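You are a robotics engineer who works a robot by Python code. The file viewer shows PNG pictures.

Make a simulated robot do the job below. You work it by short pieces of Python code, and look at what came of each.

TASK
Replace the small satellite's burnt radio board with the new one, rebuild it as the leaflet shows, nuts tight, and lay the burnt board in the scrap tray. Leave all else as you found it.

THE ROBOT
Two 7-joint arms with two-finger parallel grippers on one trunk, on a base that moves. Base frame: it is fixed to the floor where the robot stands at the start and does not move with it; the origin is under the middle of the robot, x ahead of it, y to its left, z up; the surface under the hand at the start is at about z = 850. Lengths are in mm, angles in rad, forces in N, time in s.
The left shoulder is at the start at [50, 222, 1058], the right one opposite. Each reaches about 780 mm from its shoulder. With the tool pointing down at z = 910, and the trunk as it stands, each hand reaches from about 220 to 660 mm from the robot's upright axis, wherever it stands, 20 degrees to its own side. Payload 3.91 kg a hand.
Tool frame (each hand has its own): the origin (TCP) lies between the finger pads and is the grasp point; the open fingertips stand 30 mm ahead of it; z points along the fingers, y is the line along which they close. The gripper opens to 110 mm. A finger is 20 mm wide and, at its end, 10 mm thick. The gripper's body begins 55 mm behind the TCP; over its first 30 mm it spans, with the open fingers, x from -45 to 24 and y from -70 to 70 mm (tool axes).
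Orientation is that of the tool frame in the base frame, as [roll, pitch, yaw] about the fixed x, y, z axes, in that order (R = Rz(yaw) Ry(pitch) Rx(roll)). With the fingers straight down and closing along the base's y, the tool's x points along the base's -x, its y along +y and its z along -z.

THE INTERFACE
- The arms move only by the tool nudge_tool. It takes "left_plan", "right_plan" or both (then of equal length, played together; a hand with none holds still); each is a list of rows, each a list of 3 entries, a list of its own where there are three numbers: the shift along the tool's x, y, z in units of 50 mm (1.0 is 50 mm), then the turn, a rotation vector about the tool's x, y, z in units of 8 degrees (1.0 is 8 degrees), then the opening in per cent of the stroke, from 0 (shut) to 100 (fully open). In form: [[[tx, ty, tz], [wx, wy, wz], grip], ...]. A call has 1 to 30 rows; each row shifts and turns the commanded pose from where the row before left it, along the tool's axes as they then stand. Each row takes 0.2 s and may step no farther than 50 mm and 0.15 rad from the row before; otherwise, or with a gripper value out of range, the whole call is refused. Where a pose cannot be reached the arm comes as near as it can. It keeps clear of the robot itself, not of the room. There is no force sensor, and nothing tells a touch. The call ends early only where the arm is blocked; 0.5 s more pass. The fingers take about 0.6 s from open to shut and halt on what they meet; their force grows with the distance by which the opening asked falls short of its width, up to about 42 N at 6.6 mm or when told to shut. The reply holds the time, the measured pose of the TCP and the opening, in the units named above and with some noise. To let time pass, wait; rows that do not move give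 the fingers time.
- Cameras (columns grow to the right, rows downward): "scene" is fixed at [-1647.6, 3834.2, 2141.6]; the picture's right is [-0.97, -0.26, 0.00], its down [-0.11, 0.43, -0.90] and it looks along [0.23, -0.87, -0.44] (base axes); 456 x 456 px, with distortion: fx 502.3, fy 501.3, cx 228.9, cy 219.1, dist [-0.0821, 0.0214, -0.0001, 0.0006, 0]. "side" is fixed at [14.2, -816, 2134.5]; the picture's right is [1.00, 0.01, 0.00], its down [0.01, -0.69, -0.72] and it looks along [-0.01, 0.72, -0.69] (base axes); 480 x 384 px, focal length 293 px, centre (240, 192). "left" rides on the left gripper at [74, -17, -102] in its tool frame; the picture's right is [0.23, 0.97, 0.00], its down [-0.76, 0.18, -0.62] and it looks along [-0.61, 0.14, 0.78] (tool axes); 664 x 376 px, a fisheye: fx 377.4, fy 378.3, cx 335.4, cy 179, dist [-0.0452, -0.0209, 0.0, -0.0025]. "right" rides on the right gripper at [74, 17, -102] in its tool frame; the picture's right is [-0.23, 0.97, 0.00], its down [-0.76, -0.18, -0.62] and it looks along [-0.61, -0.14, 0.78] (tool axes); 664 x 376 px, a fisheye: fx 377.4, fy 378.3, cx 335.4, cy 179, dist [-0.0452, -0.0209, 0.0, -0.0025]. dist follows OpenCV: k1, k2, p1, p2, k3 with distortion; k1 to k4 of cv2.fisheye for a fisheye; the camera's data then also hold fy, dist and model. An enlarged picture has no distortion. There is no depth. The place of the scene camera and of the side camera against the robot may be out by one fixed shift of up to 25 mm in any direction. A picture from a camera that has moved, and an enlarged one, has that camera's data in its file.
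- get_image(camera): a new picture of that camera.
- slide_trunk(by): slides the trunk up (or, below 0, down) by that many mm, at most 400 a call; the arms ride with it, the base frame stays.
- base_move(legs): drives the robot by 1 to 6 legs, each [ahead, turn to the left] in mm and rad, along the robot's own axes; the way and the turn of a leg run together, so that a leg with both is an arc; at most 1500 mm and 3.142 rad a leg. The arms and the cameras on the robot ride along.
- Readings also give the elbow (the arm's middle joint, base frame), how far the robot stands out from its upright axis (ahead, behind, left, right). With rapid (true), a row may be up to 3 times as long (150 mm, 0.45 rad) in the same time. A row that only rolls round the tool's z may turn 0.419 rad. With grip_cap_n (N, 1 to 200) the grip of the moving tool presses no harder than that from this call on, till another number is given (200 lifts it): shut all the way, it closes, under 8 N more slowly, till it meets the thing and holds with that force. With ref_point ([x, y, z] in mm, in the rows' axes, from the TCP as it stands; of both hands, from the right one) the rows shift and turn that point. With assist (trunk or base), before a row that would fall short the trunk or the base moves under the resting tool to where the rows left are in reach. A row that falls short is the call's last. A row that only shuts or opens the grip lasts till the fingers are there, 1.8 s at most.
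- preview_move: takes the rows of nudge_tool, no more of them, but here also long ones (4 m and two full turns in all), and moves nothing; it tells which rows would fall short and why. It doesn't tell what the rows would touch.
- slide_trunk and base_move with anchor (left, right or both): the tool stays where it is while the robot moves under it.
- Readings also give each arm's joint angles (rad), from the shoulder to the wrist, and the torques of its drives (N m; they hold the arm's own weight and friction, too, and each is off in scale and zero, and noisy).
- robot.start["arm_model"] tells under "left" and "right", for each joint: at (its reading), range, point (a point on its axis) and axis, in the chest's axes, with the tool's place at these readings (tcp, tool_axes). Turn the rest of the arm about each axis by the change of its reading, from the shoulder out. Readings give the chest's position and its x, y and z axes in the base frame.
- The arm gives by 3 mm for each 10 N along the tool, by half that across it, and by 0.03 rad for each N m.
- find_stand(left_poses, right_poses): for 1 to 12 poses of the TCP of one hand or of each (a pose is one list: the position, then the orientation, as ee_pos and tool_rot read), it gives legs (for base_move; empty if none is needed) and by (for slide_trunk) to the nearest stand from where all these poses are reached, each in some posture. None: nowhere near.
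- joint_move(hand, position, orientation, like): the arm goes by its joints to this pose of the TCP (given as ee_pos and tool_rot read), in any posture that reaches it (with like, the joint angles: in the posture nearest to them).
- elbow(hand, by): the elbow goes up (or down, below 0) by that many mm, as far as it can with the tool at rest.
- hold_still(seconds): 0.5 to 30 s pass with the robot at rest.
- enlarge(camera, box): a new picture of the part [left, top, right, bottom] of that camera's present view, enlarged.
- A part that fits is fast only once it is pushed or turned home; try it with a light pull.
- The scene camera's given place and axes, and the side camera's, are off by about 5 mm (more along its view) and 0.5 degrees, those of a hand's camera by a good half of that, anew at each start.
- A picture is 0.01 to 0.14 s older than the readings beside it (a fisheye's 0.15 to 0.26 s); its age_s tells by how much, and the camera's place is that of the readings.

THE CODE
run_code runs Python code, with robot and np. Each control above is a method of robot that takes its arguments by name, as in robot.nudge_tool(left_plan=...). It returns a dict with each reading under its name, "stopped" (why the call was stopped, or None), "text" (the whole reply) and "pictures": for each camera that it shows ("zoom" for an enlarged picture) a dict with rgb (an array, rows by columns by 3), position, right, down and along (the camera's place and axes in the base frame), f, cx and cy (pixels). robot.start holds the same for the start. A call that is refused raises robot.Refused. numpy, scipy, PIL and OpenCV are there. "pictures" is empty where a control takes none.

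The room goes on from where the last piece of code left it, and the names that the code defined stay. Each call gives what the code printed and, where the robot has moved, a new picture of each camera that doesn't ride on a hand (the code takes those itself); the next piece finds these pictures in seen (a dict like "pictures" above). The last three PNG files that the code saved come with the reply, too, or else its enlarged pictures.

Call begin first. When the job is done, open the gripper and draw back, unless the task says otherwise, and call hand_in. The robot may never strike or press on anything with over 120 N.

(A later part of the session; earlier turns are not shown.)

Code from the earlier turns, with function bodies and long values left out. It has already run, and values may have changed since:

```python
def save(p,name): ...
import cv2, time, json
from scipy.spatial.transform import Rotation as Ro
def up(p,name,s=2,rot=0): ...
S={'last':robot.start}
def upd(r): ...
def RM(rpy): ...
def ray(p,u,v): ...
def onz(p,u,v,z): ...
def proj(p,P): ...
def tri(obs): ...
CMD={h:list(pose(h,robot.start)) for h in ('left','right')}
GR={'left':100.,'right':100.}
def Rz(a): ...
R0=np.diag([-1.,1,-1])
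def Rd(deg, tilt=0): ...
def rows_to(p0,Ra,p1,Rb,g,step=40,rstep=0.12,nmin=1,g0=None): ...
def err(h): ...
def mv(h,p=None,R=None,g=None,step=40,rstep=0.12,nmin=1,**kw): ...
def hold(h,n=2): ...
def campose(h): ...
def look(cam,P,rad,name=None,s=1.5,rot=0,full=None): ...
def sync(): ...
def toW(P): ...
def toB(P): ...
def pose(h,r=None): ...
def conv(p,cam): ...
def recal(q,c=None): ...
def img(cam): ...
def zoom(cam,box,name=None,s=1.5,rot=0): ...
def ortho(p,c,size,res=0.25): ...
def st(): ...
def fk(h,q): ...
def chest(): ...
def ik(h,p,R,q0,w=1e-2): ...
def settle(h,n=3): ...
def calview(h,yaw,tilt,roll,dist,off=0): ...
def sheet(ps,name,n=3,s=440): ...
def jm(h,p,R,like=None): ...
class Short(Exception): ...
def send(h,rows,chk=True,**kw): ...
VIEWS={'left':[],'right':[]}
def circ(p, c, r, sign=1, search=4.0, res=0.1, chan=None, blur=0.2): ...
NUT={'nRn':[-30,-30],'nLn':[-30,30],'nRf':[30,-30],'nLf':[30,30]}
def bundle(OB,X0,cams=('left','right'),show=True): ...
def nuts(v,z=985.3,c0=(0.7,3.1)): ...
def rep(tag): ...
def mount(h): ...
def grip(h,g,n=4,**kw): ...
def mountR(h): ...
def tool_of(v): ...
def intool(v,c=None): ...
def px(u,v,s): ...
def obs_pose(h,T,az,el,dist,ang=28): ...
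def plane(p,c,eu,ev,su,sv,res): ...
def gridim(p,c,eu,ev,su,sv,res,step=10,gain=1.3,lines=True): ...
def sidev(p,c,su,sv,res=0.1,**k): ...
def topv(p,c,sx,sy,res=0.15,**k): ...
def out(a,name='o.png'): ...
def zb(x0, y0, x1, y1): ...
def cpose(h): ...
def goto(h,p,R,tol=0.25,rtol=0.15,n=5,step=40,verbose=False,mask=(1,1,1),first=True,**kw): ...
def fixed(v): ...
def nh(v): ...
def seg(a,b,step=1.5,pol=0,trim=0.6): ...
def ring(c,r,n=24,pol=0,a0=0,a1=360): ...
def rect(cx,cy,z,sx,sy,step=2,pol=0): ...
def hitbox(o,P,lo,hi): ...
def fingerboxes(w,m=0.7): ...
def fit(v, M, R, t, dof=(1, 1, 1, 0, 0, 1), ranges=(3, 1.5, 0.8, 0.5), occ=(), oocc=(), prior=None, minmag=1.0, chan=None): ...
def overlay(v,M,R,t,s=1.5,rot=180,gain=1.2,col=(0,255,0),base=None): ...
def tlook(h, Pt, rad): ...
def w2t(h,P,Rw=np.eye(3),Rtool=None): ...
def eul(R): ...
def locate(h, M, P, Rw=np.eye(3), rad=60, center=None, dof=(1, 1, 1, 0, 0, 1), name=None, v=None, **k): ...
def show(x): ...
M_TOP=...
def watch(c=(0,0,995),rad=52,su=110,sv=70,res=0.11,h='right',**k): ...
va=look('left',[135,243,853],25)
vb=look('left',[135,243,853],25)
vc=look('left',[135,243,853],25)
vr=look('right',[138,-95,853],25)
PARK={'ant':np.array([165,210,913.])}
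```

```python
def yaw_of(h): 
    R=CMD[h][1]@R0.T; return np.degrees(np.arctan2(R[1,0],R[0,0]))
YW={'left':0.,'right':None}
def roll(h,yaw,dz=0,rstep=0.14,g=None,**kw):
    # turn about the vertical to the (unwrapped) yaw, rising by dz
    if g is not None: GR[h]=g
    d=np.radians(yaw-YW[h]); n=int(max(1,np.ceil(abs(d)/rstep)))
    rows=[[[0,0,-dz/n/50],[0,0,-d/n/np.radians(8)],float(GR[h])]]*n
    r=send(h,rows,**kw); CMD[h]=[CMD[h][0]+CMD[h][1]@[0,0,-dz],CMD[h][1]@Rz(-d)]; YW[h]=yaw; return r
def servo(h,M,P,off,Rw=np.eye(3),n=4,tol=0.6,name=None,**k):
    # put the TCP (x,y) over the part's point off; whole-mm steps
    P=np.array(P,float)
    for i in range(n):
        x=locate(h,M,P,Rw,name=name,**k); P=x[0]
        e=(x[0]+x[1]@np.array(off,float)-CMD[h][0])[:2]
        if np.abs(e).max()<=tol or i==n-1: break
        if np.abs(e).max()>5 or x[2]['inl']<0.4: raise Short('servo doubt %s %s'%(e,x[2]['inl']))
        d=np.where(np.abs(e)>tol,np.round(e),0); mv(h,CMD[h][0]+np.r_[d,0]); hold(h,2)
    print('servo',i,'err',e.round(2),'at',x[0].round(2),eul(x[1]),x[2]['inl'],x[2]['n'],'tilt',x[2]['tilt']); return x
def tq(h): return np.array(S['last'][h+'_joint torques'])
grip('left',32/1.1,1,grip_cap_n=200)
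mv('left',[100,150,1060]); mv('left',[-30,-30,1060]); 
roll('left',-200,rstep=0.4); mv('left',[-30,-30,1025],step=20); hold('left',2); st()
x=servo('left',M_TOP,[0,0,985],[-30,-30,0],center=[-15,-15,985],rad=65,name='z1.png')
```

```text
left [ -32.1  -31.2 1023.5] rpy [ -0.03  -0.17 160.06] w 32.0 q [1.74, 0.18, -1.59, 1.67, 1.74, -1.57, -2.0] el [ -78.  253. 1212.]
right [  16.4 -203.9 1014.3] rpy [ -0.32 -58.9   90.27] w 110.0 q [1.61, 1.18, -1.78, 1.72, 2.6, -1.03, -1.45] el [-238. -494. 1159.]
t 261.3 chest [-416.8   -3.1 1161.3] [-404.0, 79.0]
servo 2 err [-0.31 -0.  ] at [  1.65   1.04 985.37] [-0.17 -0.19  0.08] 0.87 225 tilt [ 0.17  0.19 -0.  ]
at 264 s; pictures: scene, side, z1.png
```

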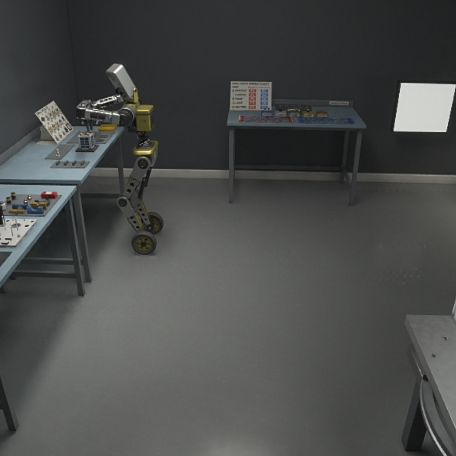

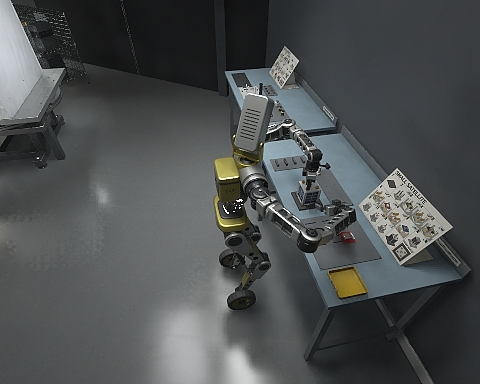

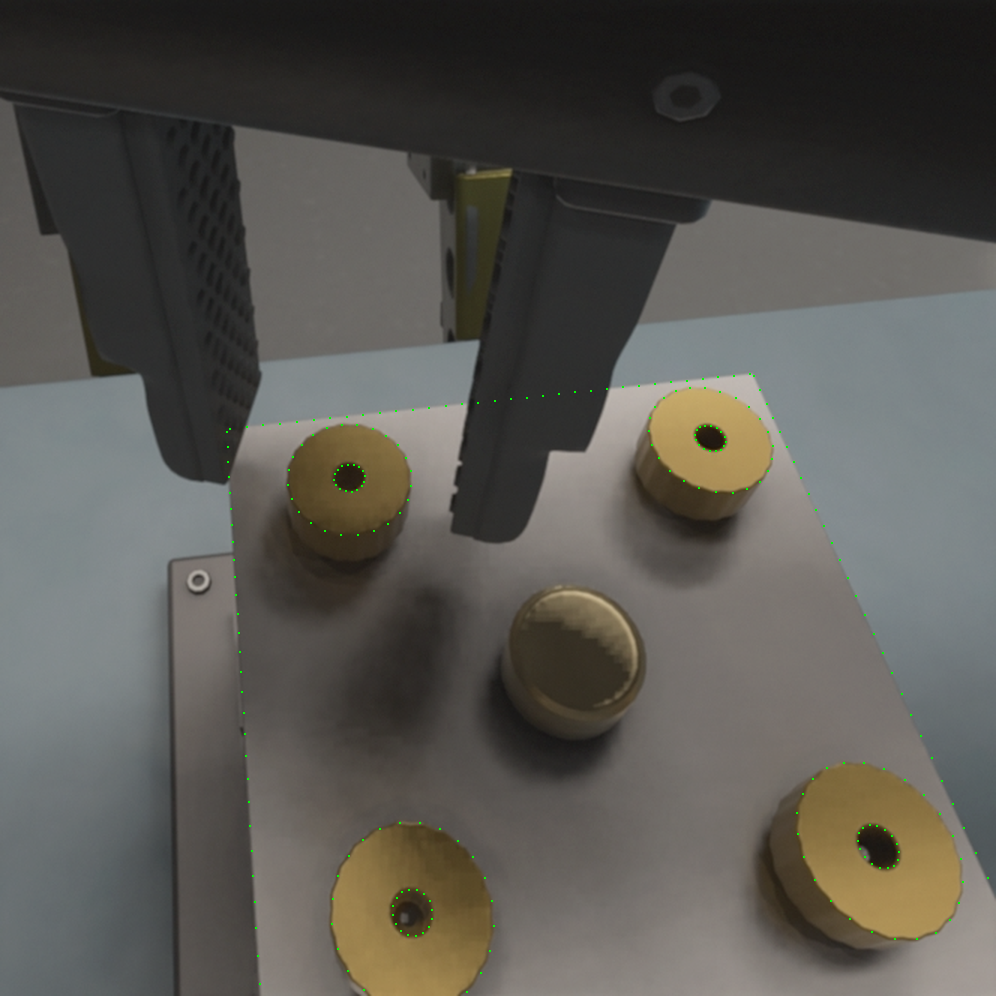

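```python
mv('left',CMD['left'][0]-[0,0,20],step=10); hold('left',1); t0_=tq('left')
a=watch(c=(0,-30,980),sv=32)
grip('left',0,5); print('w',S['last']['left_gripper_width'],(tq('left')-t0_).round(2))
for y in (-195,-190,-180,-165,-140):
    roll('left',y,rstep=0.06); st_=S['last']; print(y,(tq('left')-t0_).round(2),st_['left_gripper_width'],eul(pose('left')[1]@CMD['left'][1].T))
b=watch(c=(0,-30,980),sv=32); out(np.vstack([a,b]))
```

```text
w 17.7 [-0.48  0.03 -0.6  -0.24 -0.1  -0.17  0.02]
-195 [-0.13 -0.41 -0.24 -0.09  0.05  0.03  0.09] 17.7 [ 0.16  0.25 -0.19]
-190 [-0.09 -0.16 -0.24 -0.2   0.07  0.09  0.14] 17.7 [ 0.07  0.22 -0.26]
-180 [-0.01 -0.16 -0.02 -0.1   0.05  0.08  0.1 ] 17.7 [0.15 0.17 0.11]
-165 [-0.19 -0.55 -0.26 -0.22  0.05  0.07  0.04] 17.7 [ 0.12 -0.09 -0.28]
-140 [ 0.12 -1.65  0.2  -0.6  -0.05  0.54  0.04] 17.7 [ 0.03  0.02 -0.07]
at 271 s; pictures: scene, side, o.png
```

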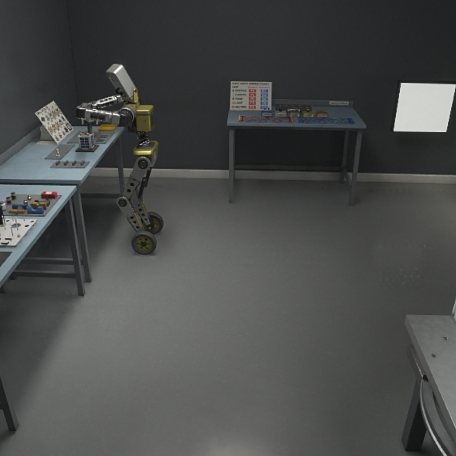

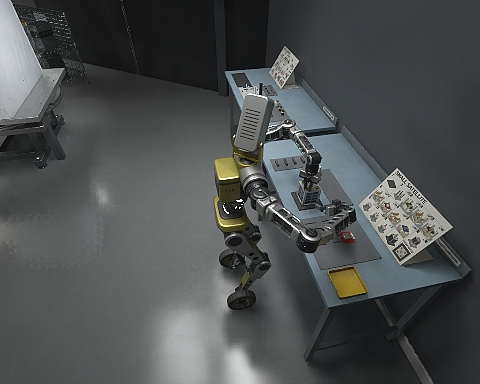

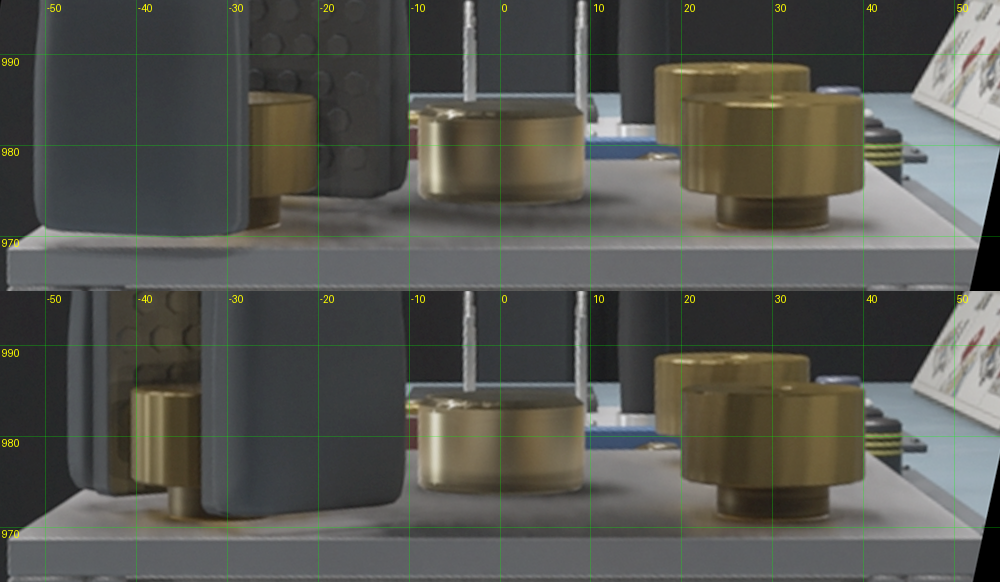

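```python
x=locate('left',M_TOP,[1.6,1,985],center=[-15,-15,985],rad=65); show(x); print(CMD['left'][0],pose('left')[0],cpose('left')[0])
ims=[]
for y in (-90,-30,30,90):
    roll('left',y,dz=0.25); print(y,(tq('left')-t0_).round(2),S['last']['left_joint angles'])
    x=locate('left',M_TOP,[1.6,1,985],center=[-15,-15,985],rad=65); show(x)
    if y in (-90,90): ims.append(watch(c=(0,-30,980),sv=32))
out(np.vstack(ims))
```

```text
[  0.08   1.62 985.53] [-0.14  0.09  2.19] {'n': 186, 'inl': 0.84, 'med': 0.087, 'tilt': array([ 0.14, -0.09, -0.15])}
[ -28.  -29. 1005.] [ -29.84644626  -30.65397565 1002.7       ] [ -30.12925648  -28.95935074 1002.88156879]
-90 [-0.15 -1.46  0.16 -0.8   0.03  0.49  0.05] [1.792, 0.173, -1.719, 1.676, 1.78, -1.445, -0.096]
[  0.13   1.85 985.92] [-0.31 -0.21  3.21] {'n': 216, 'inl': 0.86, 'med': 0.086, 'tilt': array([ 0.32,  0.2 , -0.  ])}
-30 [ 0.36  0.09 -0.56 -2.16 -0.39  0.12  0.02] [1.861, 0.164, -1.789, 1.677, 1.845, -1.381, 0.935]
[  0.74   2.32 986.22] [-0.12 -0.18  3.57] {'n': 200, 'inl': 0.93, 'med': 0.053, 'tilt': array([ 0.12,  0.18, -0.01])}
30 [-0.05  0.94 -1.54 -2.05 -0.37 -0.25  0.05] [1.946, 0.141, -1.88, 1.679, 1.932, -1.293, 1.951]
[  0.73   3.33 986.41] [ 0.2  -0.16  3.85] {'n': 114, 'inl': 0.84, 'med': 0.043, 'tilt': array([-0.19,  0.17,  0.02])}
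90 [ 0.02  1.97 -2.22 -2.85 -0.47 -0.24  0.01] [2.046, 0.099, -1.997, 1.672, 2.042, -1.19, 2.95]
[  0.86   3.16 986.29] [ 0.06 -0.09  2.22] {'n': 131, 'inl': 0.95, 'med': 0.045, 'tilt': array([-0.06,  0.09, -0.02])}
at 279 s; pictures: scene, side, o.png
```

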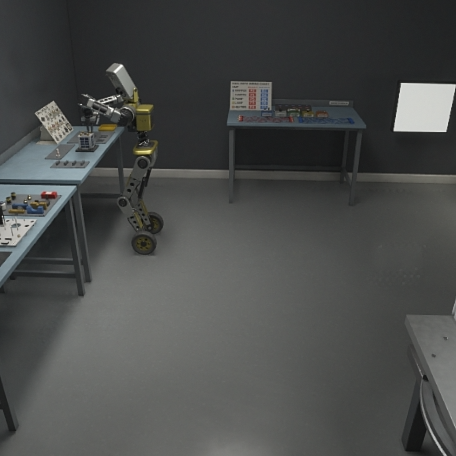

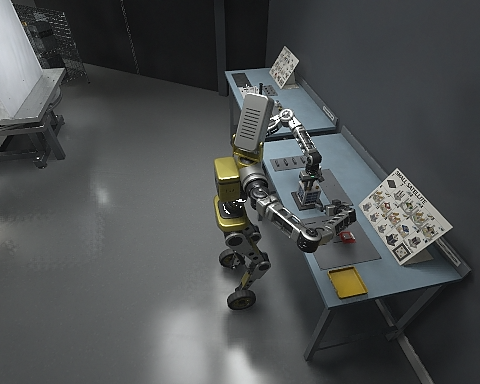

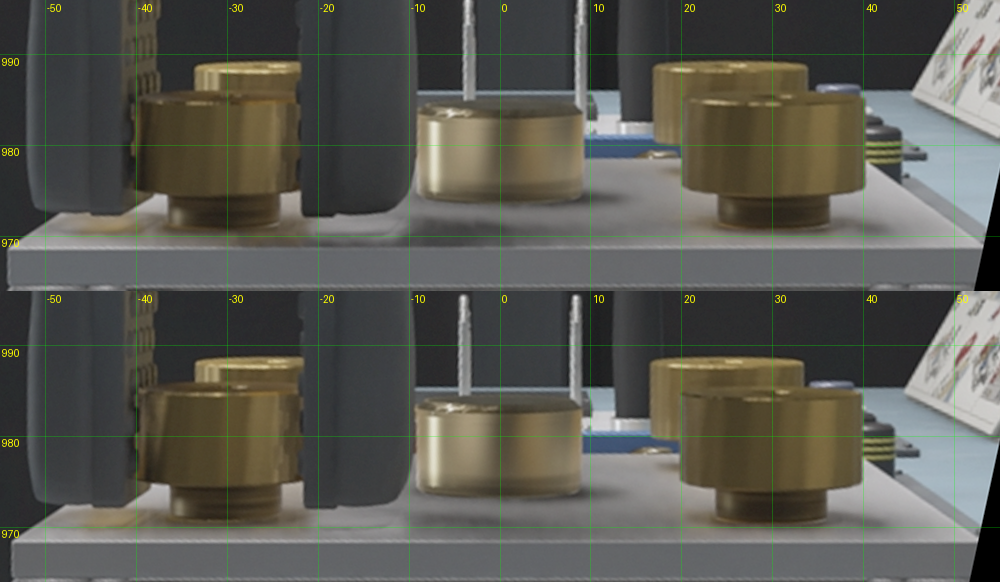

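```python
grip('left',32/1.1,4); mv('left',CMD['left'][0]+[0,0,20],step=10); hold('left',1)
x=locate('left',M_TOP,[0.8,3,986],Rz(np.radians(2.2)),center=[-15,-15,985],rad=65); show(x)
SP,SR=x[0],x[1]; SR=Rz(np.radians(eul(SR)[2]))
grip('left',100,3)
AX=[]
def axtest(h,z,yaws,M=M_TOP):
    mv(h,[0,0,z]); 
    for y in yaws:
        roll(h,y,rstep=0.3); hold(h,2)
        x=locate(h,M,SP,SR,rad=68,dof=(1,1,1,0,0,1)); R,t=x[2]['Rt'],x[2]['tt']
        o=-R.T@t; AX.append((h,z,y,x,CMD[h][0].copy(),pose(h)[0],tool_of(x[2]['v']['world'])[0]))
        print(z,y,'tcp in sat',o.round(2),'yaw',eul(x[1])[2],x[2]['inl'],x[2]['tilt'],'read',pose(h)[0].round(1),AX[-1][6].round(1))
axtest('left',1030,range(90,-241,-45))
axtest('left',1090,range(-225,91,45))
```

```text
[  1.44   1.45 986.31] [ 0.08 -0.21  0.79] {'n': 226, 'inl': 0.84, 'med': 0.08, 'tilt': array([-0.09,  0.21, -0.32])}
1030 90 tcp in sat [-0.56 -0.33 44.24] yaw 0.82 0.85 [-0.08  0.18 -0.29] read [  -2.2   -1.6 1028. ] [  -1.1    0.4 1029.5]
1030 45 tcp in sat [-1.49 -0.7  43.92] yaw 0.62 0.88 [-0.15 -0.08 -0.1 ] read [  -1.4   -1.5 1028.7] [  -0.3   -0.8 1028.6]
1030 0 tcp in sat [-1.6  -0.82 43.73] yaw 0.62 0.86 [-0.23 -0.07 -0.04] read [  -1.6   -1.8 1028.7] [  -1.5    0.2 1028.5]
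1030 -45 tcp in sat [-1.19 -0.25 44.02] yaw 0.73 0.88 [ 0.09  0.16 -0.11] read [  -1.7   -1.  1028.2] [  -2.7   -0.1 1029. ]
1030 -90 tcp in sat [-1.61 -0.55 43.34] yaw 0.67 0.84 [ 0.09 -0.02 -0.05] read [  -2.3   -1.6 1027.2] [  -1.    -0.6 1026.9]
1030 -135 tcp in sat [-1.76 -0.57 43.17] yaw 0.66 0.81 [ 0.11  0.13 -0.04] read [  -2.4   -1.5 1027.2] [  -3.    -2.2 1029.3]
1030 -180 tcp in sat [-1.73 -0.58 43.88] yaw 0.87 0.76 [ 0.13 -0.   -0.38] read [  -2.3   -1.6 1027.6] [  -1.9   -0.3 1028.5]
1030 -225 tcp in sat [-1.88 -0.77 43.67] yaw 0.51 0.81 [ 0.23 -0.05  0.08] read [  -2.5   -1.6 1027.5] [  -2.2    0.8 1028.2]
1090 -225 tcp in sat [ -1.22  -0.98 103.92] yaw 0.35 0.82 [0.17 0.06 0.  ] read [  -3.2   -2.4 1088. ] [  -1.6   -0.9 1089.2]
1090 -180 tcp in sat [ -1.29  -0.89 104.22] yaw 0.51 0.76 [ 0.04  0.05 -0.01] read [  -3.1   -2.4 1088. ] [  -1.4   -1.4 1087.2]
1090 -135 tcp in sat [ -1.57  -1.01 103.35] yaw 0.61 0.83 [ 0.13  0.12 -0.12] read [  -3.1   -2.2 1087.6] [  -2.4   -0.8 1088.3]
1090 -90 tcp in sat [ -1.37  -1.05 103.27] yaw 0.62 0.84 [ 0.01 -0.01 -0.15] read [  -2.9   -2.2 1087.4] [  -1.7   -1.2 1088.2]
1090 -45 tcp in sat [ -1.34  -1.06 103.62] yaw 0.32 0.86 [0.03 0.04 0.14] read [  -3.1   -2.1 1087.7] [   0.    -0.9 1088.8]
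1090 0 tcp in sat [ -1.68  -0.87 103.59] yaw 0.59 0.91 [-0.04 -0.17 -0.18] read [  -3.1   -2.1 1087.9] [  -0.9   -0.2 1089.1]
1090 45 tcp in sat [ -1.19  -0.82 103.63] yaw 0.64 0.88 [ 0.04  0.02 -0.24] read [  -3.1   -2.2 1087.6] [  -1.9    0.2 1087.4]
1090 90 tcp in sat [ -1.11  -0.97 103.73] yaw 0.55 0.86 [ 0.11  0.04 -0.02] read [  -2.8   -2.1 1087.5] [  -1.4    0.3 1087. ]
at 307 s; pictures: scene, side, 738_zoom.png, 742_zoom.png, 746_zoom.png
```

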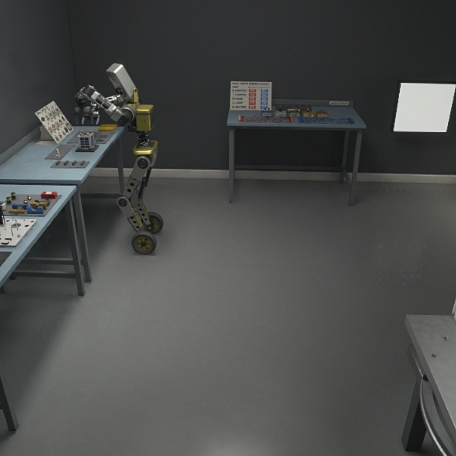

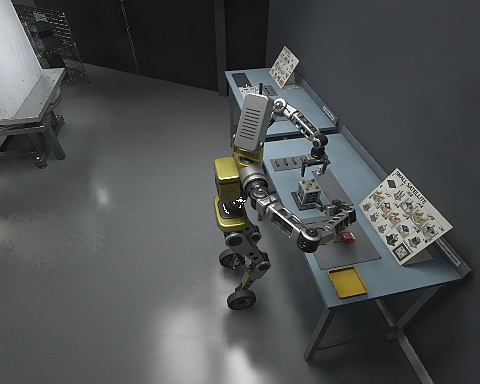

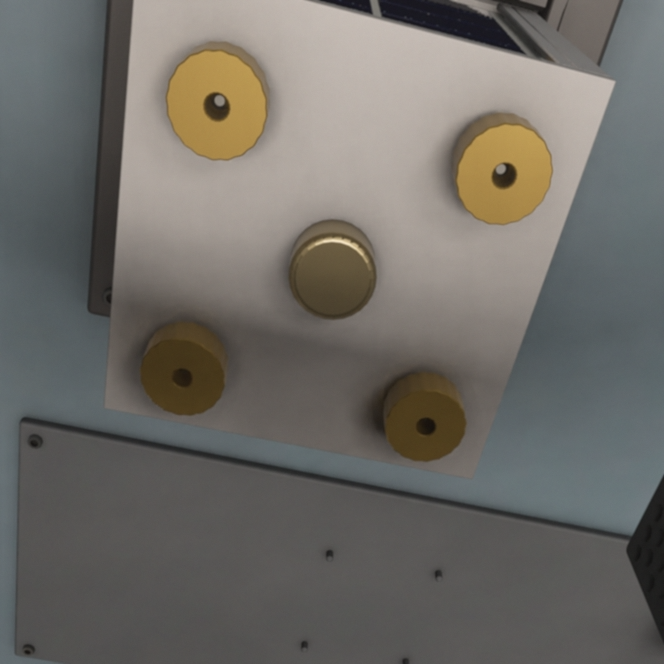

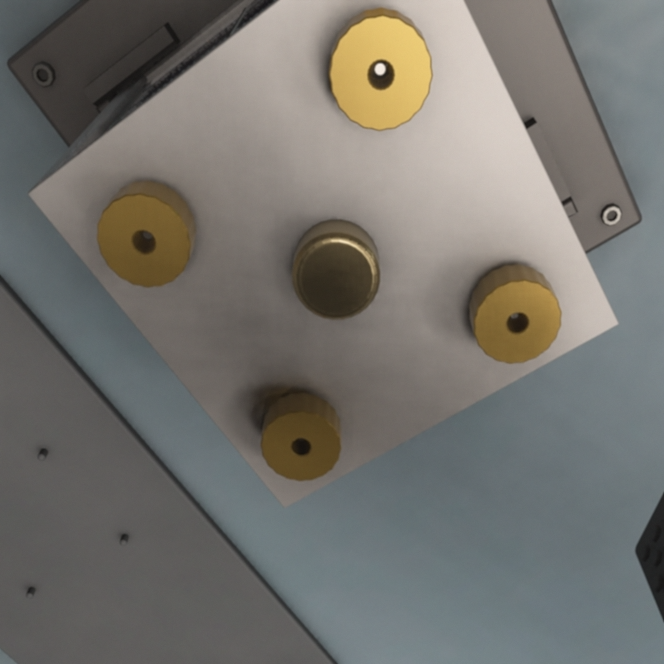

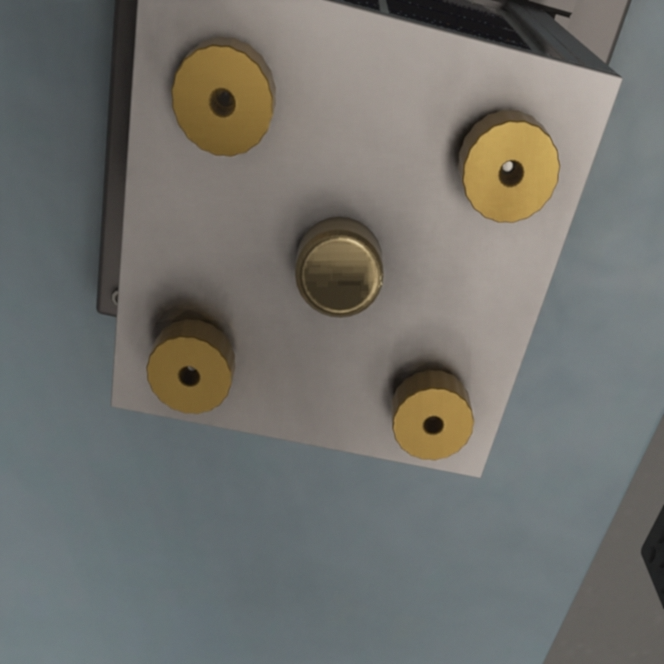

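```python
SATP=np.array([1.4,0.9,986.3]); SATY=0.6
def mtop(skip=()):
    return np.vstack([rect(0,0,-14,100,100,3)]+[np.vstack([ring(c+[0],2.45,16),ring(c+[0],9.95,24)]) for k,c in NUT.items() if k not in skip])
def sidegap(k='nRn'):
    c=NUT[k]; v=look('right',[c[0],c[1],980],22); return sidev(v,[c[0],c[1],980],36,26,0.08,step=2,lines=False)
def stroke(k,y0,y1,rise,skip,dz=0,lift=0):
    global SATP,SATY
    h='left'; c=NUT[k]
    grip(h,32/1.1,1); roll(h,y0,rstep=0.4); hold(h,1)
    x=servo(h,mtop(skip),SATP,c+[0],Rz(np.radians(SATY)),center=[c[0]*.5,c[1]*.5,985],rad=65); SATP=x[0]; SATY=eul(x[1])[2]
    z=round(SATP[2]+rise+21.5-CMD[h][0][2]); mv(h,CMD[h][0]+[0,0,z],step=10); hold(h,1)
    grip(h,0,4); w=S['last'][h+'_gripper_width']; T=[]
    for y in np.linspace(y0,y1,5)[1:]:
        roll(h,y,dz=dz/4); T.append(tq(h)[6])
    print('w',w,S['last'][h+'_gripper_width'],'t7',T,tq(h))
    if lift:
        t=tq(h); mv(h,CMD[h][0]+[0,0,lift],step=1); hold(h,2); print('lift',(tq(h)-t).round(2)); mv(h,CMD[h][0]-[0,0,lift],step=1); hold(h,1)
    grip(h,32/1.1,3)
ims=[sidegap()]
mv('left',[-29,-29,1030])
for i in range(2):
    stroke('nRn',-230,85,1,('nRn',)); ims.append(sidegap())
out(np.hstack(ims))
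```

```text
servo 1 err [-0.06 -0.35] at [  1.66   0.93 986.3 ] [0.06 0.08 0.54] 0.87 170 tilt [-0.06 -0.08  0.04]
w 17.7 17.3 t7 [np.float64(0.07), np.float64(0.07), np.float64(0.05), np.float64(0.06)] [11.45  2.25  3.95 -1.84  0.07  0.23  0.06]
servo 0 err [-0.44  0.05] at [  1.28   1.33 986.28] [-0.15 -0.11  0.52] 0.89 168 tilt [ 0.15  0.11 -0.24]
w 17.6 17.6 t7 [np.float64(0.05), np.float64(0.1), np.float64(0.06), np.float64(0.09)] [11.65  2.55  4.23 -1.88  0.08  0.2   0.09]
at 342 s; pictures: scene, side, o.png
```

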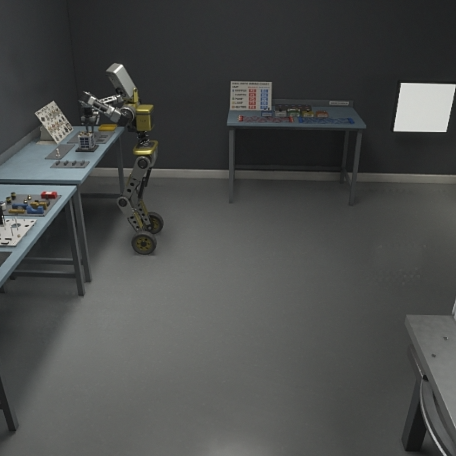

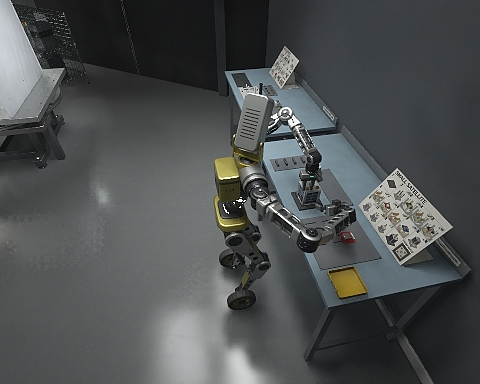

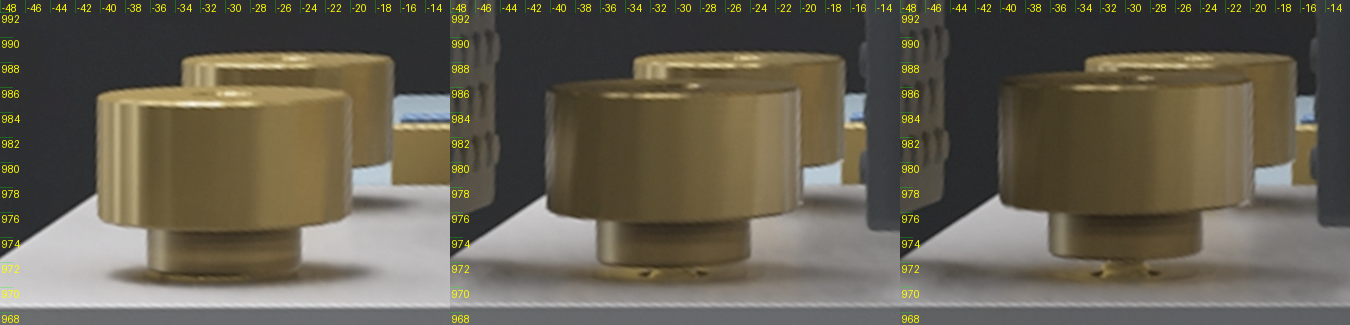

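```python
def loc_top(k,skip,P=None):
    c=NUT[k]; return locate('left',mtop(skip),SATP if P is None else P,Rz(np.radians(SATY)),center=[c[0]*.5,c[1]*.5,985],rad=65,ranges=(4,2,1,.5))
def unstroke(k,rise,skip,y0=-235,y1=85,lift=2):
    global SATP,SATY
    h='left'; c=NUT[k]
    grip(h,32/1.1,1); roll(h,y0,rstep=0.4); hold(h,1)
    x=servo(h,mtop(skip),SATP,c+[0],Rz(np.radians(SATY)),center=[c[0]*.5,c[1]*.5,985],rad=65); SATP=x[0]; SATY=eul(x[1])[2]
    z=round(SATP[2]+rise+22-CMD[h][0][2])
    if z: mv(h,CMD[h][0]+[0,0,z],step=10); hold(h,1)
    grip(h,0,4); w=S['last'][h+'_gripper_width']; T=[]
    for y in np.linspace(y0,y1,3)[1:]:
        roll(h,y); T.append(float(tq(h)[6]))
    free=False; msg=''
    if lift:
        hold(h,1); a=loc_top(k,skip); t=tq(h); mv(h,CMD[h][0]+[0,0,lift],step=1); hold(h,2); dt=(tq(h)-t).round(2); b=loc_top(k,skip)
        pa=a[2]['tt']+a[2]['Rt']@(c+[0]); pb=b[2]['tt']+b[2]['Rt']@(c+[0]); d=pb[2]-pa[2]
        free=d>lift*0.6; msg='lift dT %s rel %.2f satyaw %.1f'%(dt[:4],d,eul(a[1])[2])
        if not free: mv(h,CMD[h][0]-[0,0,lift],step=1); hold(h,1)
    print('  rise~%.1f w'%rise,w,'t7',T,msg)
    if not free: grip(h,32/1.1,3)
    return free
ims=[]; RISE=1.8; t0=time.time()
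for i in range(4):
    fr=unstroke('nRn',RISE,('nRn',)); RISE+=0.62; ims.append(sidegap())
    if fr: break
print(fr,time.time()-t0); out(np.hstack(ims))
```

```text
servo 0 err [0.17 0.55] at [  2.04   1.68 986.06] [ 0.03 -0.01  0.23] 0.89 172 tilt [-0.03  0.01  0.33]
  rise~1.8 w 17.9 t7 [0.04, 0.03] lift dT [ 1.88  0.8   1.38 -0.98] rel 0.29 satyaw -0.1
servo 0 err [-0.26 -0.17] at [  1.6    0.97 986.21] [-0.05 -0.14  0.27] 0.9 172 tilt [0.05 0.14 0.18]
  rise~2.4 w 18.2 t7 [0.05, 0.02] lift dT [ 0.46  0.11 -0.13 -0.25] rel 1.23 satyaw -0.2
True 101.89616250991821
at 376 s; pictures: scene, side, o.png
```

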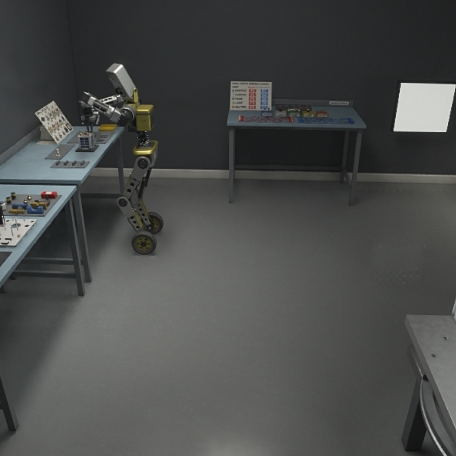

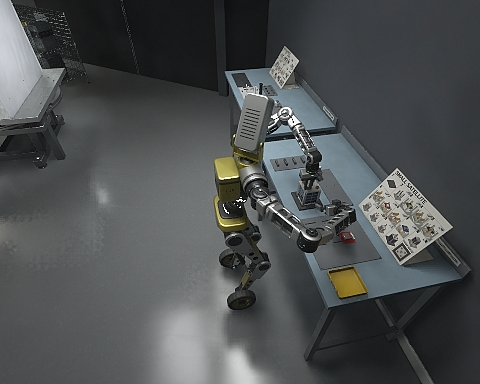

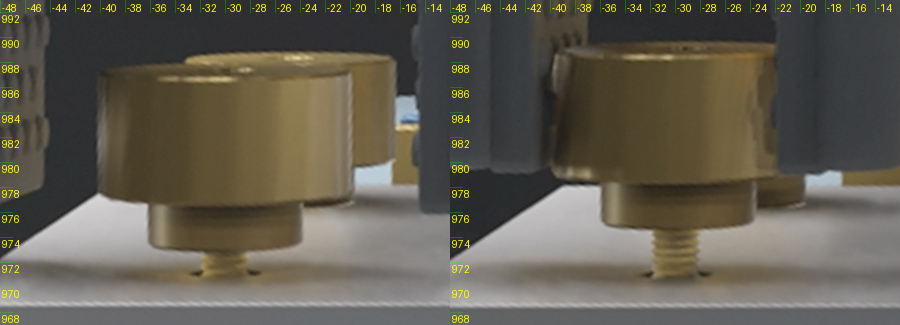

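```python
t=tq('left')
for i in range(3):
    mv('left',CMD['left'][0]+[0,0,3],step=1); hold('left',1); print((tq('left')-t).round(2))
mv('left',CMD['left'][0]+[0,0,3],step=1); hold('left',2)
v=look('right',[-30,-30,985],26); a=sidev(v,[-30,-30,986],44,44,0.08,step=2,lines=False)
v=tlook('left',[0,0,32],28); b=cv2.resize(v['rgb'][::-1,::-1],(550,550)); out(np.hstack([a,b])); print(CMD['left'][0])
```

```text
[ 0.04  0.01 -0.11  0.03 -0.06  0.02  0.03]
[-0.1  -0.09 -0.04 -0.19 -0.04  0.01  0.  ]
[-0.29 -0.3  -0.22 -0.12 -0.06  0.02  0.02]
[ -28.  -29. 1025.]
at 381 s; pictures: scene, side, o.png
```

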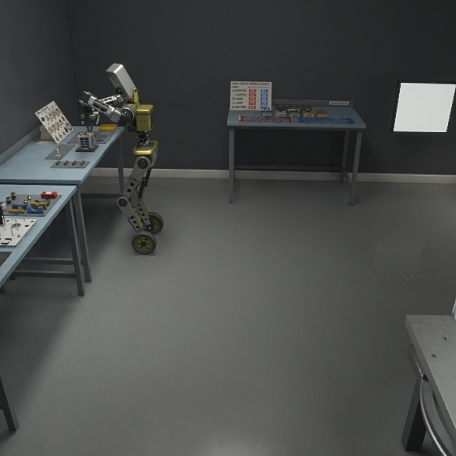

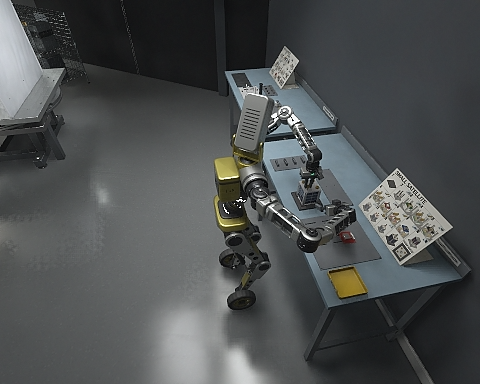

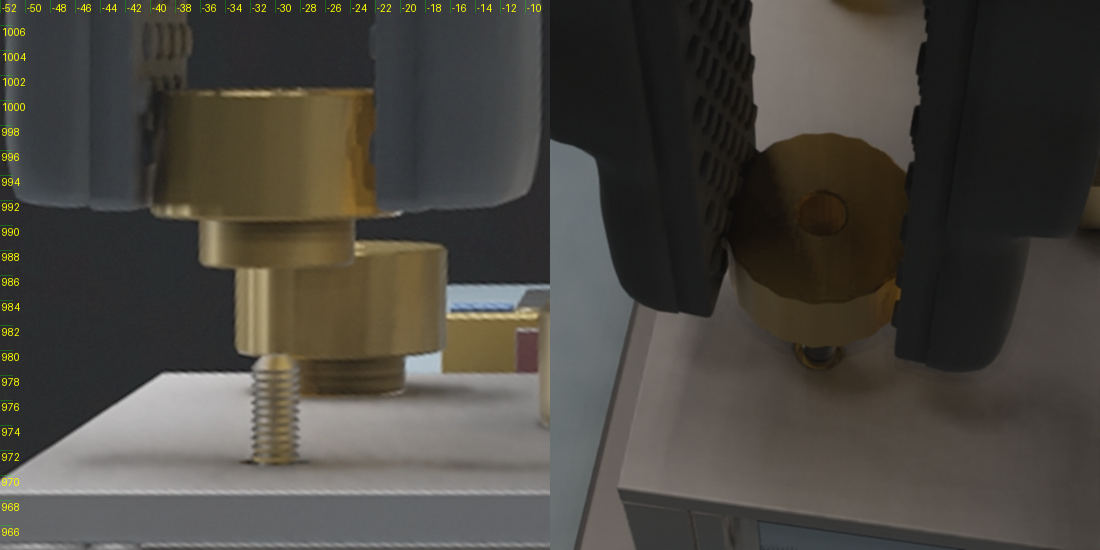

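```python
def jac(h):
    q=np.array(S['last'][h+'_joint angles']); p0,Ra,_=fk(h,q); c,Rc=chest(); J=np.zeros((6,7))
    for i in range(7):
        d=q.copy(); d[i]+=1e-5; p1,Rb,_=fk(h,d); J[:3,i]=Rc@(p1-p0)/1e-5/1000; J[3:,i]=Rc@Ro.from_matrix(Rb@Ra.T).as_rotvec()/1e-5
    return J
SIG=np.array([.25,.2,.2,.15,.08,.08,.05])
def force(h,dt):  # force of the room on the tool, N, bench axes
    J=jac(h); return -np.linalg.lstsq(J[:3].T/SIG[:,None],dt/SIG,rcond=None)[0]
def tqa(h,n=2):
    T=[]
    for i in range(n): hold(h,1); T.append(tq(h))
    return np.mean(T,0)
def press(h,zmin,fmax=2.5,dz=1,verbose=False):
    # step down until the upward force passes fmax or zmin is reached
    t=tqa(h); log=[]
    while CMD[h][0][2]-dz>=zmin-1e-6:
        mv(h,CMD[h][0]-[0,0,dz]); F=force(h,tqa(h,1)-t); log.append((round(CMD[h][0][2],1),)+tuple(F.round(1).tolist()))
        if F[2]>fmax: break
    if verbose: print(log)
    else: print('press',log[-3:])
    return F[2]>fmax,F
def park_nut(k,xy,off):
    h='left'; mv(h,CMD[h][0]*[1,1,0]+[0,0,1045],step=20); roll(h,0,rstep=0.3)
    mv(h,[xy[0],xy[1],1045]); mv(h,[xy[0],xy[1],850+round(off)+14]); mv(h,[xy[0],xy[1],850+round(off)+6],step=4)
    hit,F=press(h,850+off-4,2.0)
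    PARK[k]=CMD[h][0].copy(); grip(h,32/1.1,4); mv(h,CMD[h][0]+[0,0,25],step=10); hold(h,2)
    v=tlook(h,[0,0,55],28); mv(h,[xy[0],xy[1],1045]); return v['rgb'][::-1,::-1]
NPOS={'nRn':(90,155),'nRf':(35,155),'nLf':(-20,155),'nLn':(-75,155)}
a=park_nut('nRn',NPOS['nRn'],37.8); out(a)
```

```text
press [(np.float64(888.0), -0.2, 0.0, 0.9), (np.float64(887.0), -0.4, 0.3, 0.9), (np.float64(886.0), -0.2, 0.2, 3.0)]
at 398 s; pictures: scene, side, o.png
```

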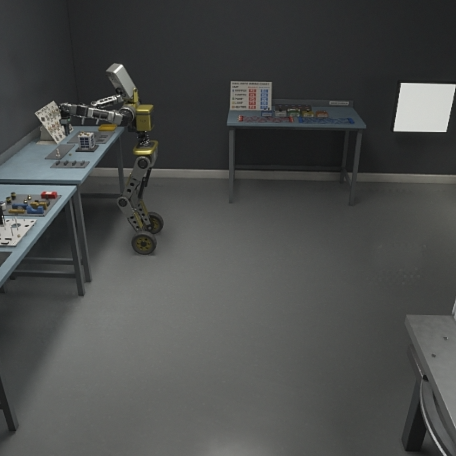

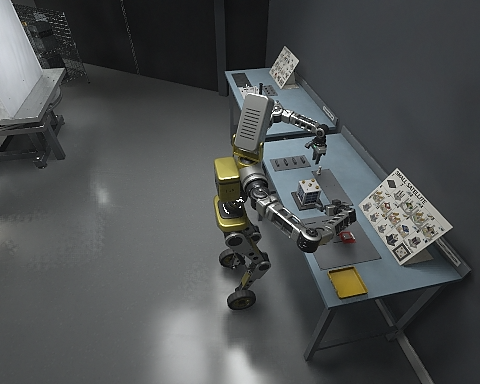

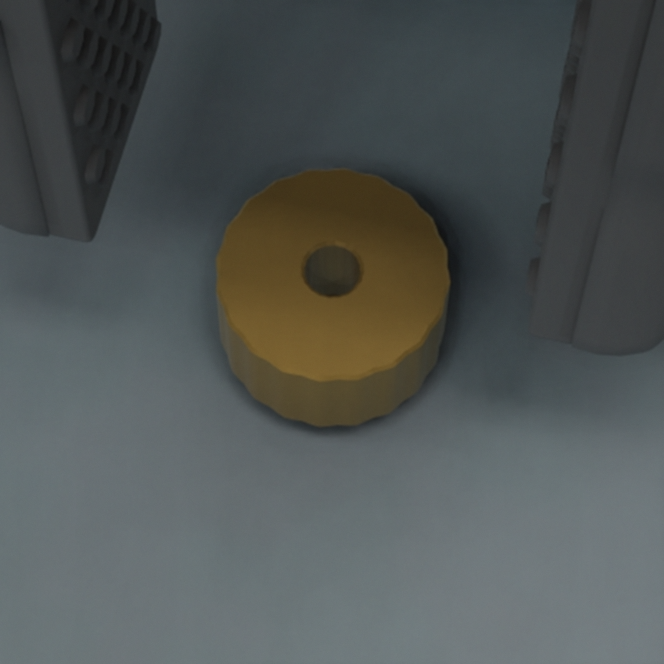

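```python
NZ={'nRn':None,'nRf':0.,'nLf':0.,'nLn':0.}   # rise of each nut, None when off
def mtop(skip=()):
    L=[rect(0,0,-14,100,100,2)]
    for k,c in NUT.items():
        if NZ[k] is None: L.append(ring(c+[-14],2.6,10))
        elif k not in skip: L+=[ring(c+[NZ[k]],2.45,16),ring(c+[NZ[k]],9.95,24)]
    return np.vstack(L)
def unstroke(k,y0=-235,y1=85,lift=2):
    global SATP,SATY
    h='left'; c=NUT[k]
    grip(h,32/1.1,1); roll(h,y0,rstep=0.4); hold(h,1)
    x=servo(h,mtop(),SATP,c+[0],Rz(np.radians(SATY)),center=[c[0]*.5,c[1]*.5,985],rad=65,prior=[5,5,1,9,9,3]); SATP=x[0]; SATY=eul(x[1])[2]
    z=round(SATP[2]+NZ[k]+21.5-CMD[h][0][2])
    if z: mv(h,CMD[h][0]+[0,0,z],step=10); hold(h,1)
    grip(h,0,4); w=S['last'][h+'_gripper_width']; T=[]
    for y in ([y0+6,y0+12,y0+20,y0+40] if NZ[k]==0 else [])+list(np.linspace(y0,y1,3)[1:]):
        roll(h,y); T.append(float(tq(h)[6]))
    NZ[k]+=0.7*(y1-y0)/360
    free=False; msg=''
    if lift:
        hold(h,1); a=loc_top(k,(k,)); t=tqa(h); mv(h,CMD[h][0]+[0,0,lift],step=1); F=force(h,tqa(h)-t); b=loc_top(k,(k,))
        pa=a[2]['tt']+a[2]['Rt']@(c+[0]); pb=b[2]['tt']+b[2]['Rt']@(c+[0]); d=pb[2]-pa[2]
        free=d>lift*0.45 and F[2]>-2.0; msg='lift F %s rel %.2f satyaw %.1f'%(F.round(1),d,eul(a[1])[2])
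        if not free: mv(h,CMD[h][0]-[0,0,lift],step=1); hold(h,1)
    print('  rise~%.1f w'%NZ[k],w,'t7',T,msg)
    if not free: grip(h,32/1.1,3)
    return free
def unscrew(k):
    c=NUT[k]; mv('left',[c[0]+2,c[1]+1,1045]); mv('left',[c[0]+2,c[1]+1,1025],step=20)
    for i in range(7):
        if unstroke(k,lift=2 if i>=3 else 0): return True
    return False
def takeoff(k):
    h='left'; t=tqa(h); z0=CMD[h][0][2]
    for i in range(4):
        mv(h,CMD[h][0]+[0,0,2],step=1); F=force(h,tqa(h,1)-t)
        if F[2]<-3: raise Short('nut still holds %s'%F)
    mv(h,CMD[h][0]+[0,0,5],step=2); hold(h,1)
    c=NUT[k]; v=look('right',[c[0],c[1],987],26); a=sidev(v,[c[0],c[1],987],44,44,0.08,step=2,lines=False)
    NZ[k]=None; return a
t0=time.time(); ok=unscrew('nLf'); print(ok,time.time()-t0)
if ok: out(takeoff('nLf')); print(CMD['left'][0])
```

```text
servo 0 err [-0.13 -0.12] at [  2.08   0.67 986.45] [-0.18 -0.02  0.4 ] 0.93 235 tilt [ 0.18  0.02 -0.02]
  rise~0.6 w 18.6 t7 [0.11, 0.09, 0.12, 0.05, 0.07, 0.04] 
servo 0 err [-0.25  0.04] at [  1.83   0.97 986.71] [-0.04  0.2   0.15] 0.91 235 tilt [ 0.04 -0.2   0.3 ]
  rise~1.2 w 18.3 t7 [0.08, 0.04] 
servo 0 err [-0.13 -0.18] at [  1.95   0.73 986.11] [-0.13 -0.02  0.16] 0.92 235 tilt [ 0.13  0.02 -0.01]
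  rise~1.9 w 17.3 t7 [0.05, 0.04] 
servo 0 err [-0.37 -0.01] at [  1.78   0.84 986.35] [-0.05  0.17  0.29] 0.93 236 tilt [ 0.05 -0.17 -0.11]
  rise~2.5 w 17.5 t7 [0.04, 0.06] lift F [-0.4 -0.1 -2.7] rel 0.01 satyaw 0.1
servo 0 err [0.03 0.25] at [  2.09   1.19 986.31] [ 0.01 -0.04  0.11] 0.93 235 tilt [-0.01  0.04  0.07]
  rise~3.1 w 17.9 t7 [-0.03, 0.03] lift F [-0.1  0.1  0. ] rel 2.24 satyaw -0.0
True 223.5693554878235
[  32.   31. 1025.]
at 487 s; pictures: scene, side, o.png
```

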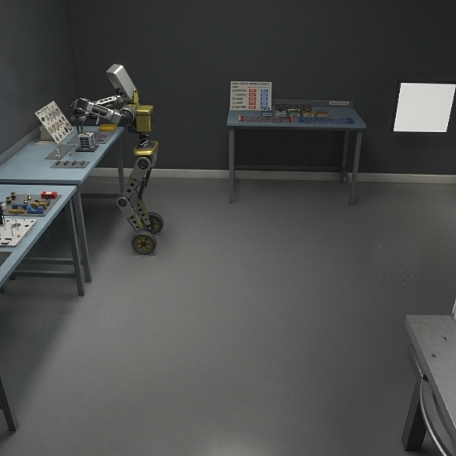

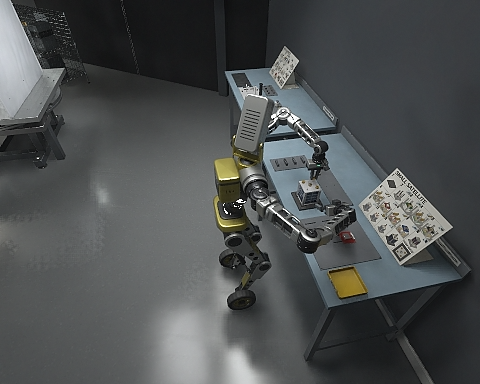

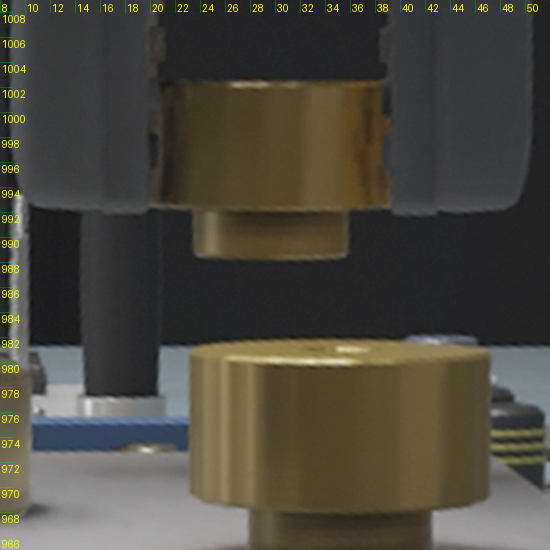

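```python
a=park_nut('nLf',NPOS['nLf'],36.0)
ok=unscrew('nRf'); print(ok)
if ok: b=takeoff('nRf'); print(CMD['left'][0]); out(np.hstack([cv2.resize(a,(400,400)),cv2.resize(b,(400,400))]))
```

```text
press [(np.float64(887.0), -0.6, 0.7, 0.9), (np.float64(886.0), -0.1, 0.6, 0.6), (np.float64(885.0), -0.5, 0.8, 2.6)]
servo 0 err [-0.29  0.24] at [  1.54   1.07 986.39] [-0.18  0.02  0.32] 0.96 130 tilt [ 0.18 -0.02  0.02]
  rise~0.6 w 18.4 t7 [0.14, 0.13, 0.13, 0.09, 0.05, 0.03] 
servo 1 err [0.26 0.5 ] at [  1.08   1.32 986.33] [-0.26  0.09  0.33] 0.91 109 tilt [ 0.26 -0.09 -0.08]
  rise~1.2 w 18.2 t7 [0.03, -0.01] 
servo 0 err [-0.17  0.54] at [  0.73   1.43 986.16] [-0.31  0.07  0.21] 0.92 106 tilt [ 0.31 -0.07 -0.01]
  rise~1.9 w 17.4 t7 [0.06, 0.07] 
servo 0 err [-0.09  0.16] at [  0.64   0.89 986.31] [-0.11  0.08  0.51] 0.93 113 tilt [ 0.11 -0.08 -0.36]
  rise~2.5 w 18.0 t7 [-0.09, 0.06] lift F [-0.5  0.1 -5.9] rel 0.00 satyaw -0.0
servo 0 err [0.03 0.02] at [  0.74   0.74 985.96] [-0.18  0.03  0.55] 0.9 116 tilt [ 0.18 -0.03 -0.31]
  rise~3.1 w 17.9 t7 [0.03, 0.02] lift F [ 0.  -0.7 -4.1] rel 1.51 satyaw -0.2
servo 0 err [ 0.17 -0.11] at [  1.03   0.74 986.36] [0.13 0.15 0.28] 0.85 113 tilt [-0.13 -0.15 -0.17]
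  rise~3.7 w 17.8 t7 [0.02, -0.02] lift F [-0.3 -0.4 -0.8] rel 1.93 satyaw -0.0
True
[  31.  -29. 1026.]
at 612 s; pictures: scene, side, o.png
```

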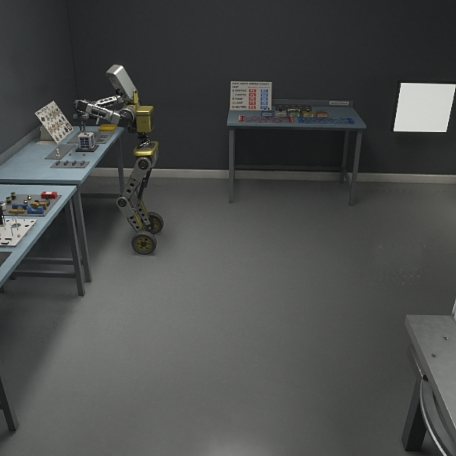

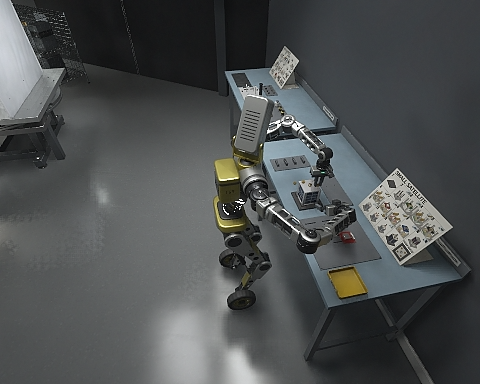

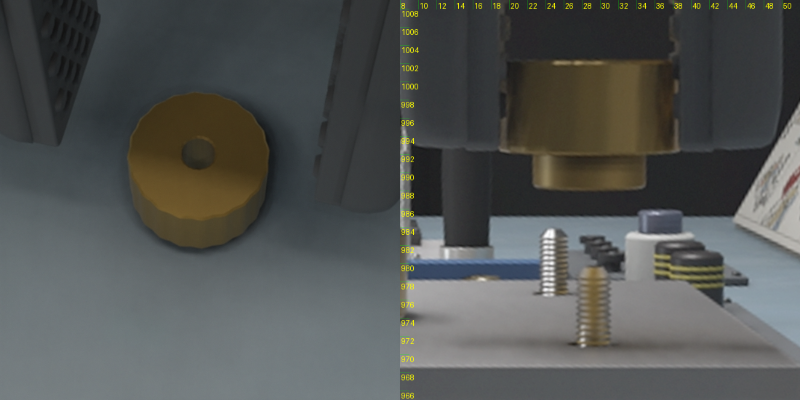

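```python
a=park_nut('nRf',NPOS['nRf'],37.0)
ok=unscrew('nLn'); print(ok)
if ok: b=takeoff('nLn'); print(CMD['left'][0]); out(np.hstack([cv2.resize(a,(400,400)),cv2.resize(b,(400,400))]))
```

```text
press [(np.float64(888.0), 0.2, 0.8, 0.9), (np.float64(887.0), 0.1, 0.8, 0.6), (np.float64(886.0), 0.0, 0.8, 2.1)]
servo 1 err [-0.07 -0.01] at [  0.89   0.96 985.84] [-0.2   0.   -0.06] 0.92 186 tilt [ 0.2  -0.    0.09]
  rise~0.6 w 18.5 t7 [0.12, 0.1, 0.12, 0.12, 0.06, 0.05] 
servo 0 err [-0.02  0.27] at [  1.31   1.6  986.44] [-0.21  0.09  0.62] 0.91 178 tilt [ 0.21 -0.09 -0.36]
  rise~1.2 w 17.7 t7 [0.03, 0.05] 
servo 0 err [-0.05 -0.35] at [  1.23   0.93 986.41] [-0.31  0.02  0.53] 0.93 180 tilt [ 0.31 -0.02 -0.28]
  rise~1.9 w 17.4 t7 [0.05, 0.08] 
servo 0 err [-0.21  0.01] at [  1.     1.22 986.16] [-0.05  0.1   0.4 ] 0.91 181 tilt [ 0.05 -0.1  -0.27]
  rise~2.5 w 17.7 t7 [0.06, 0.08] lift F [-0.6 -0.4 -5.4] rel 0.22 satyaw 0.1
servo 0 err [-0.26 -0.14] at [  0.95   1.07 986.21] [-0.14 -0.01  0.4 ] 0.89 182 tilt [ 0.14  0.02 -0.18]
  rise~3.1 w 18.1 t7 [0.02, 0.03] lift F [-0.2 -0.1 -0.4] rel 2.38 satyaw 0.2
True
[ -29.   31. 1025.]
at 718 s; pictures: scene, side, o.png
```

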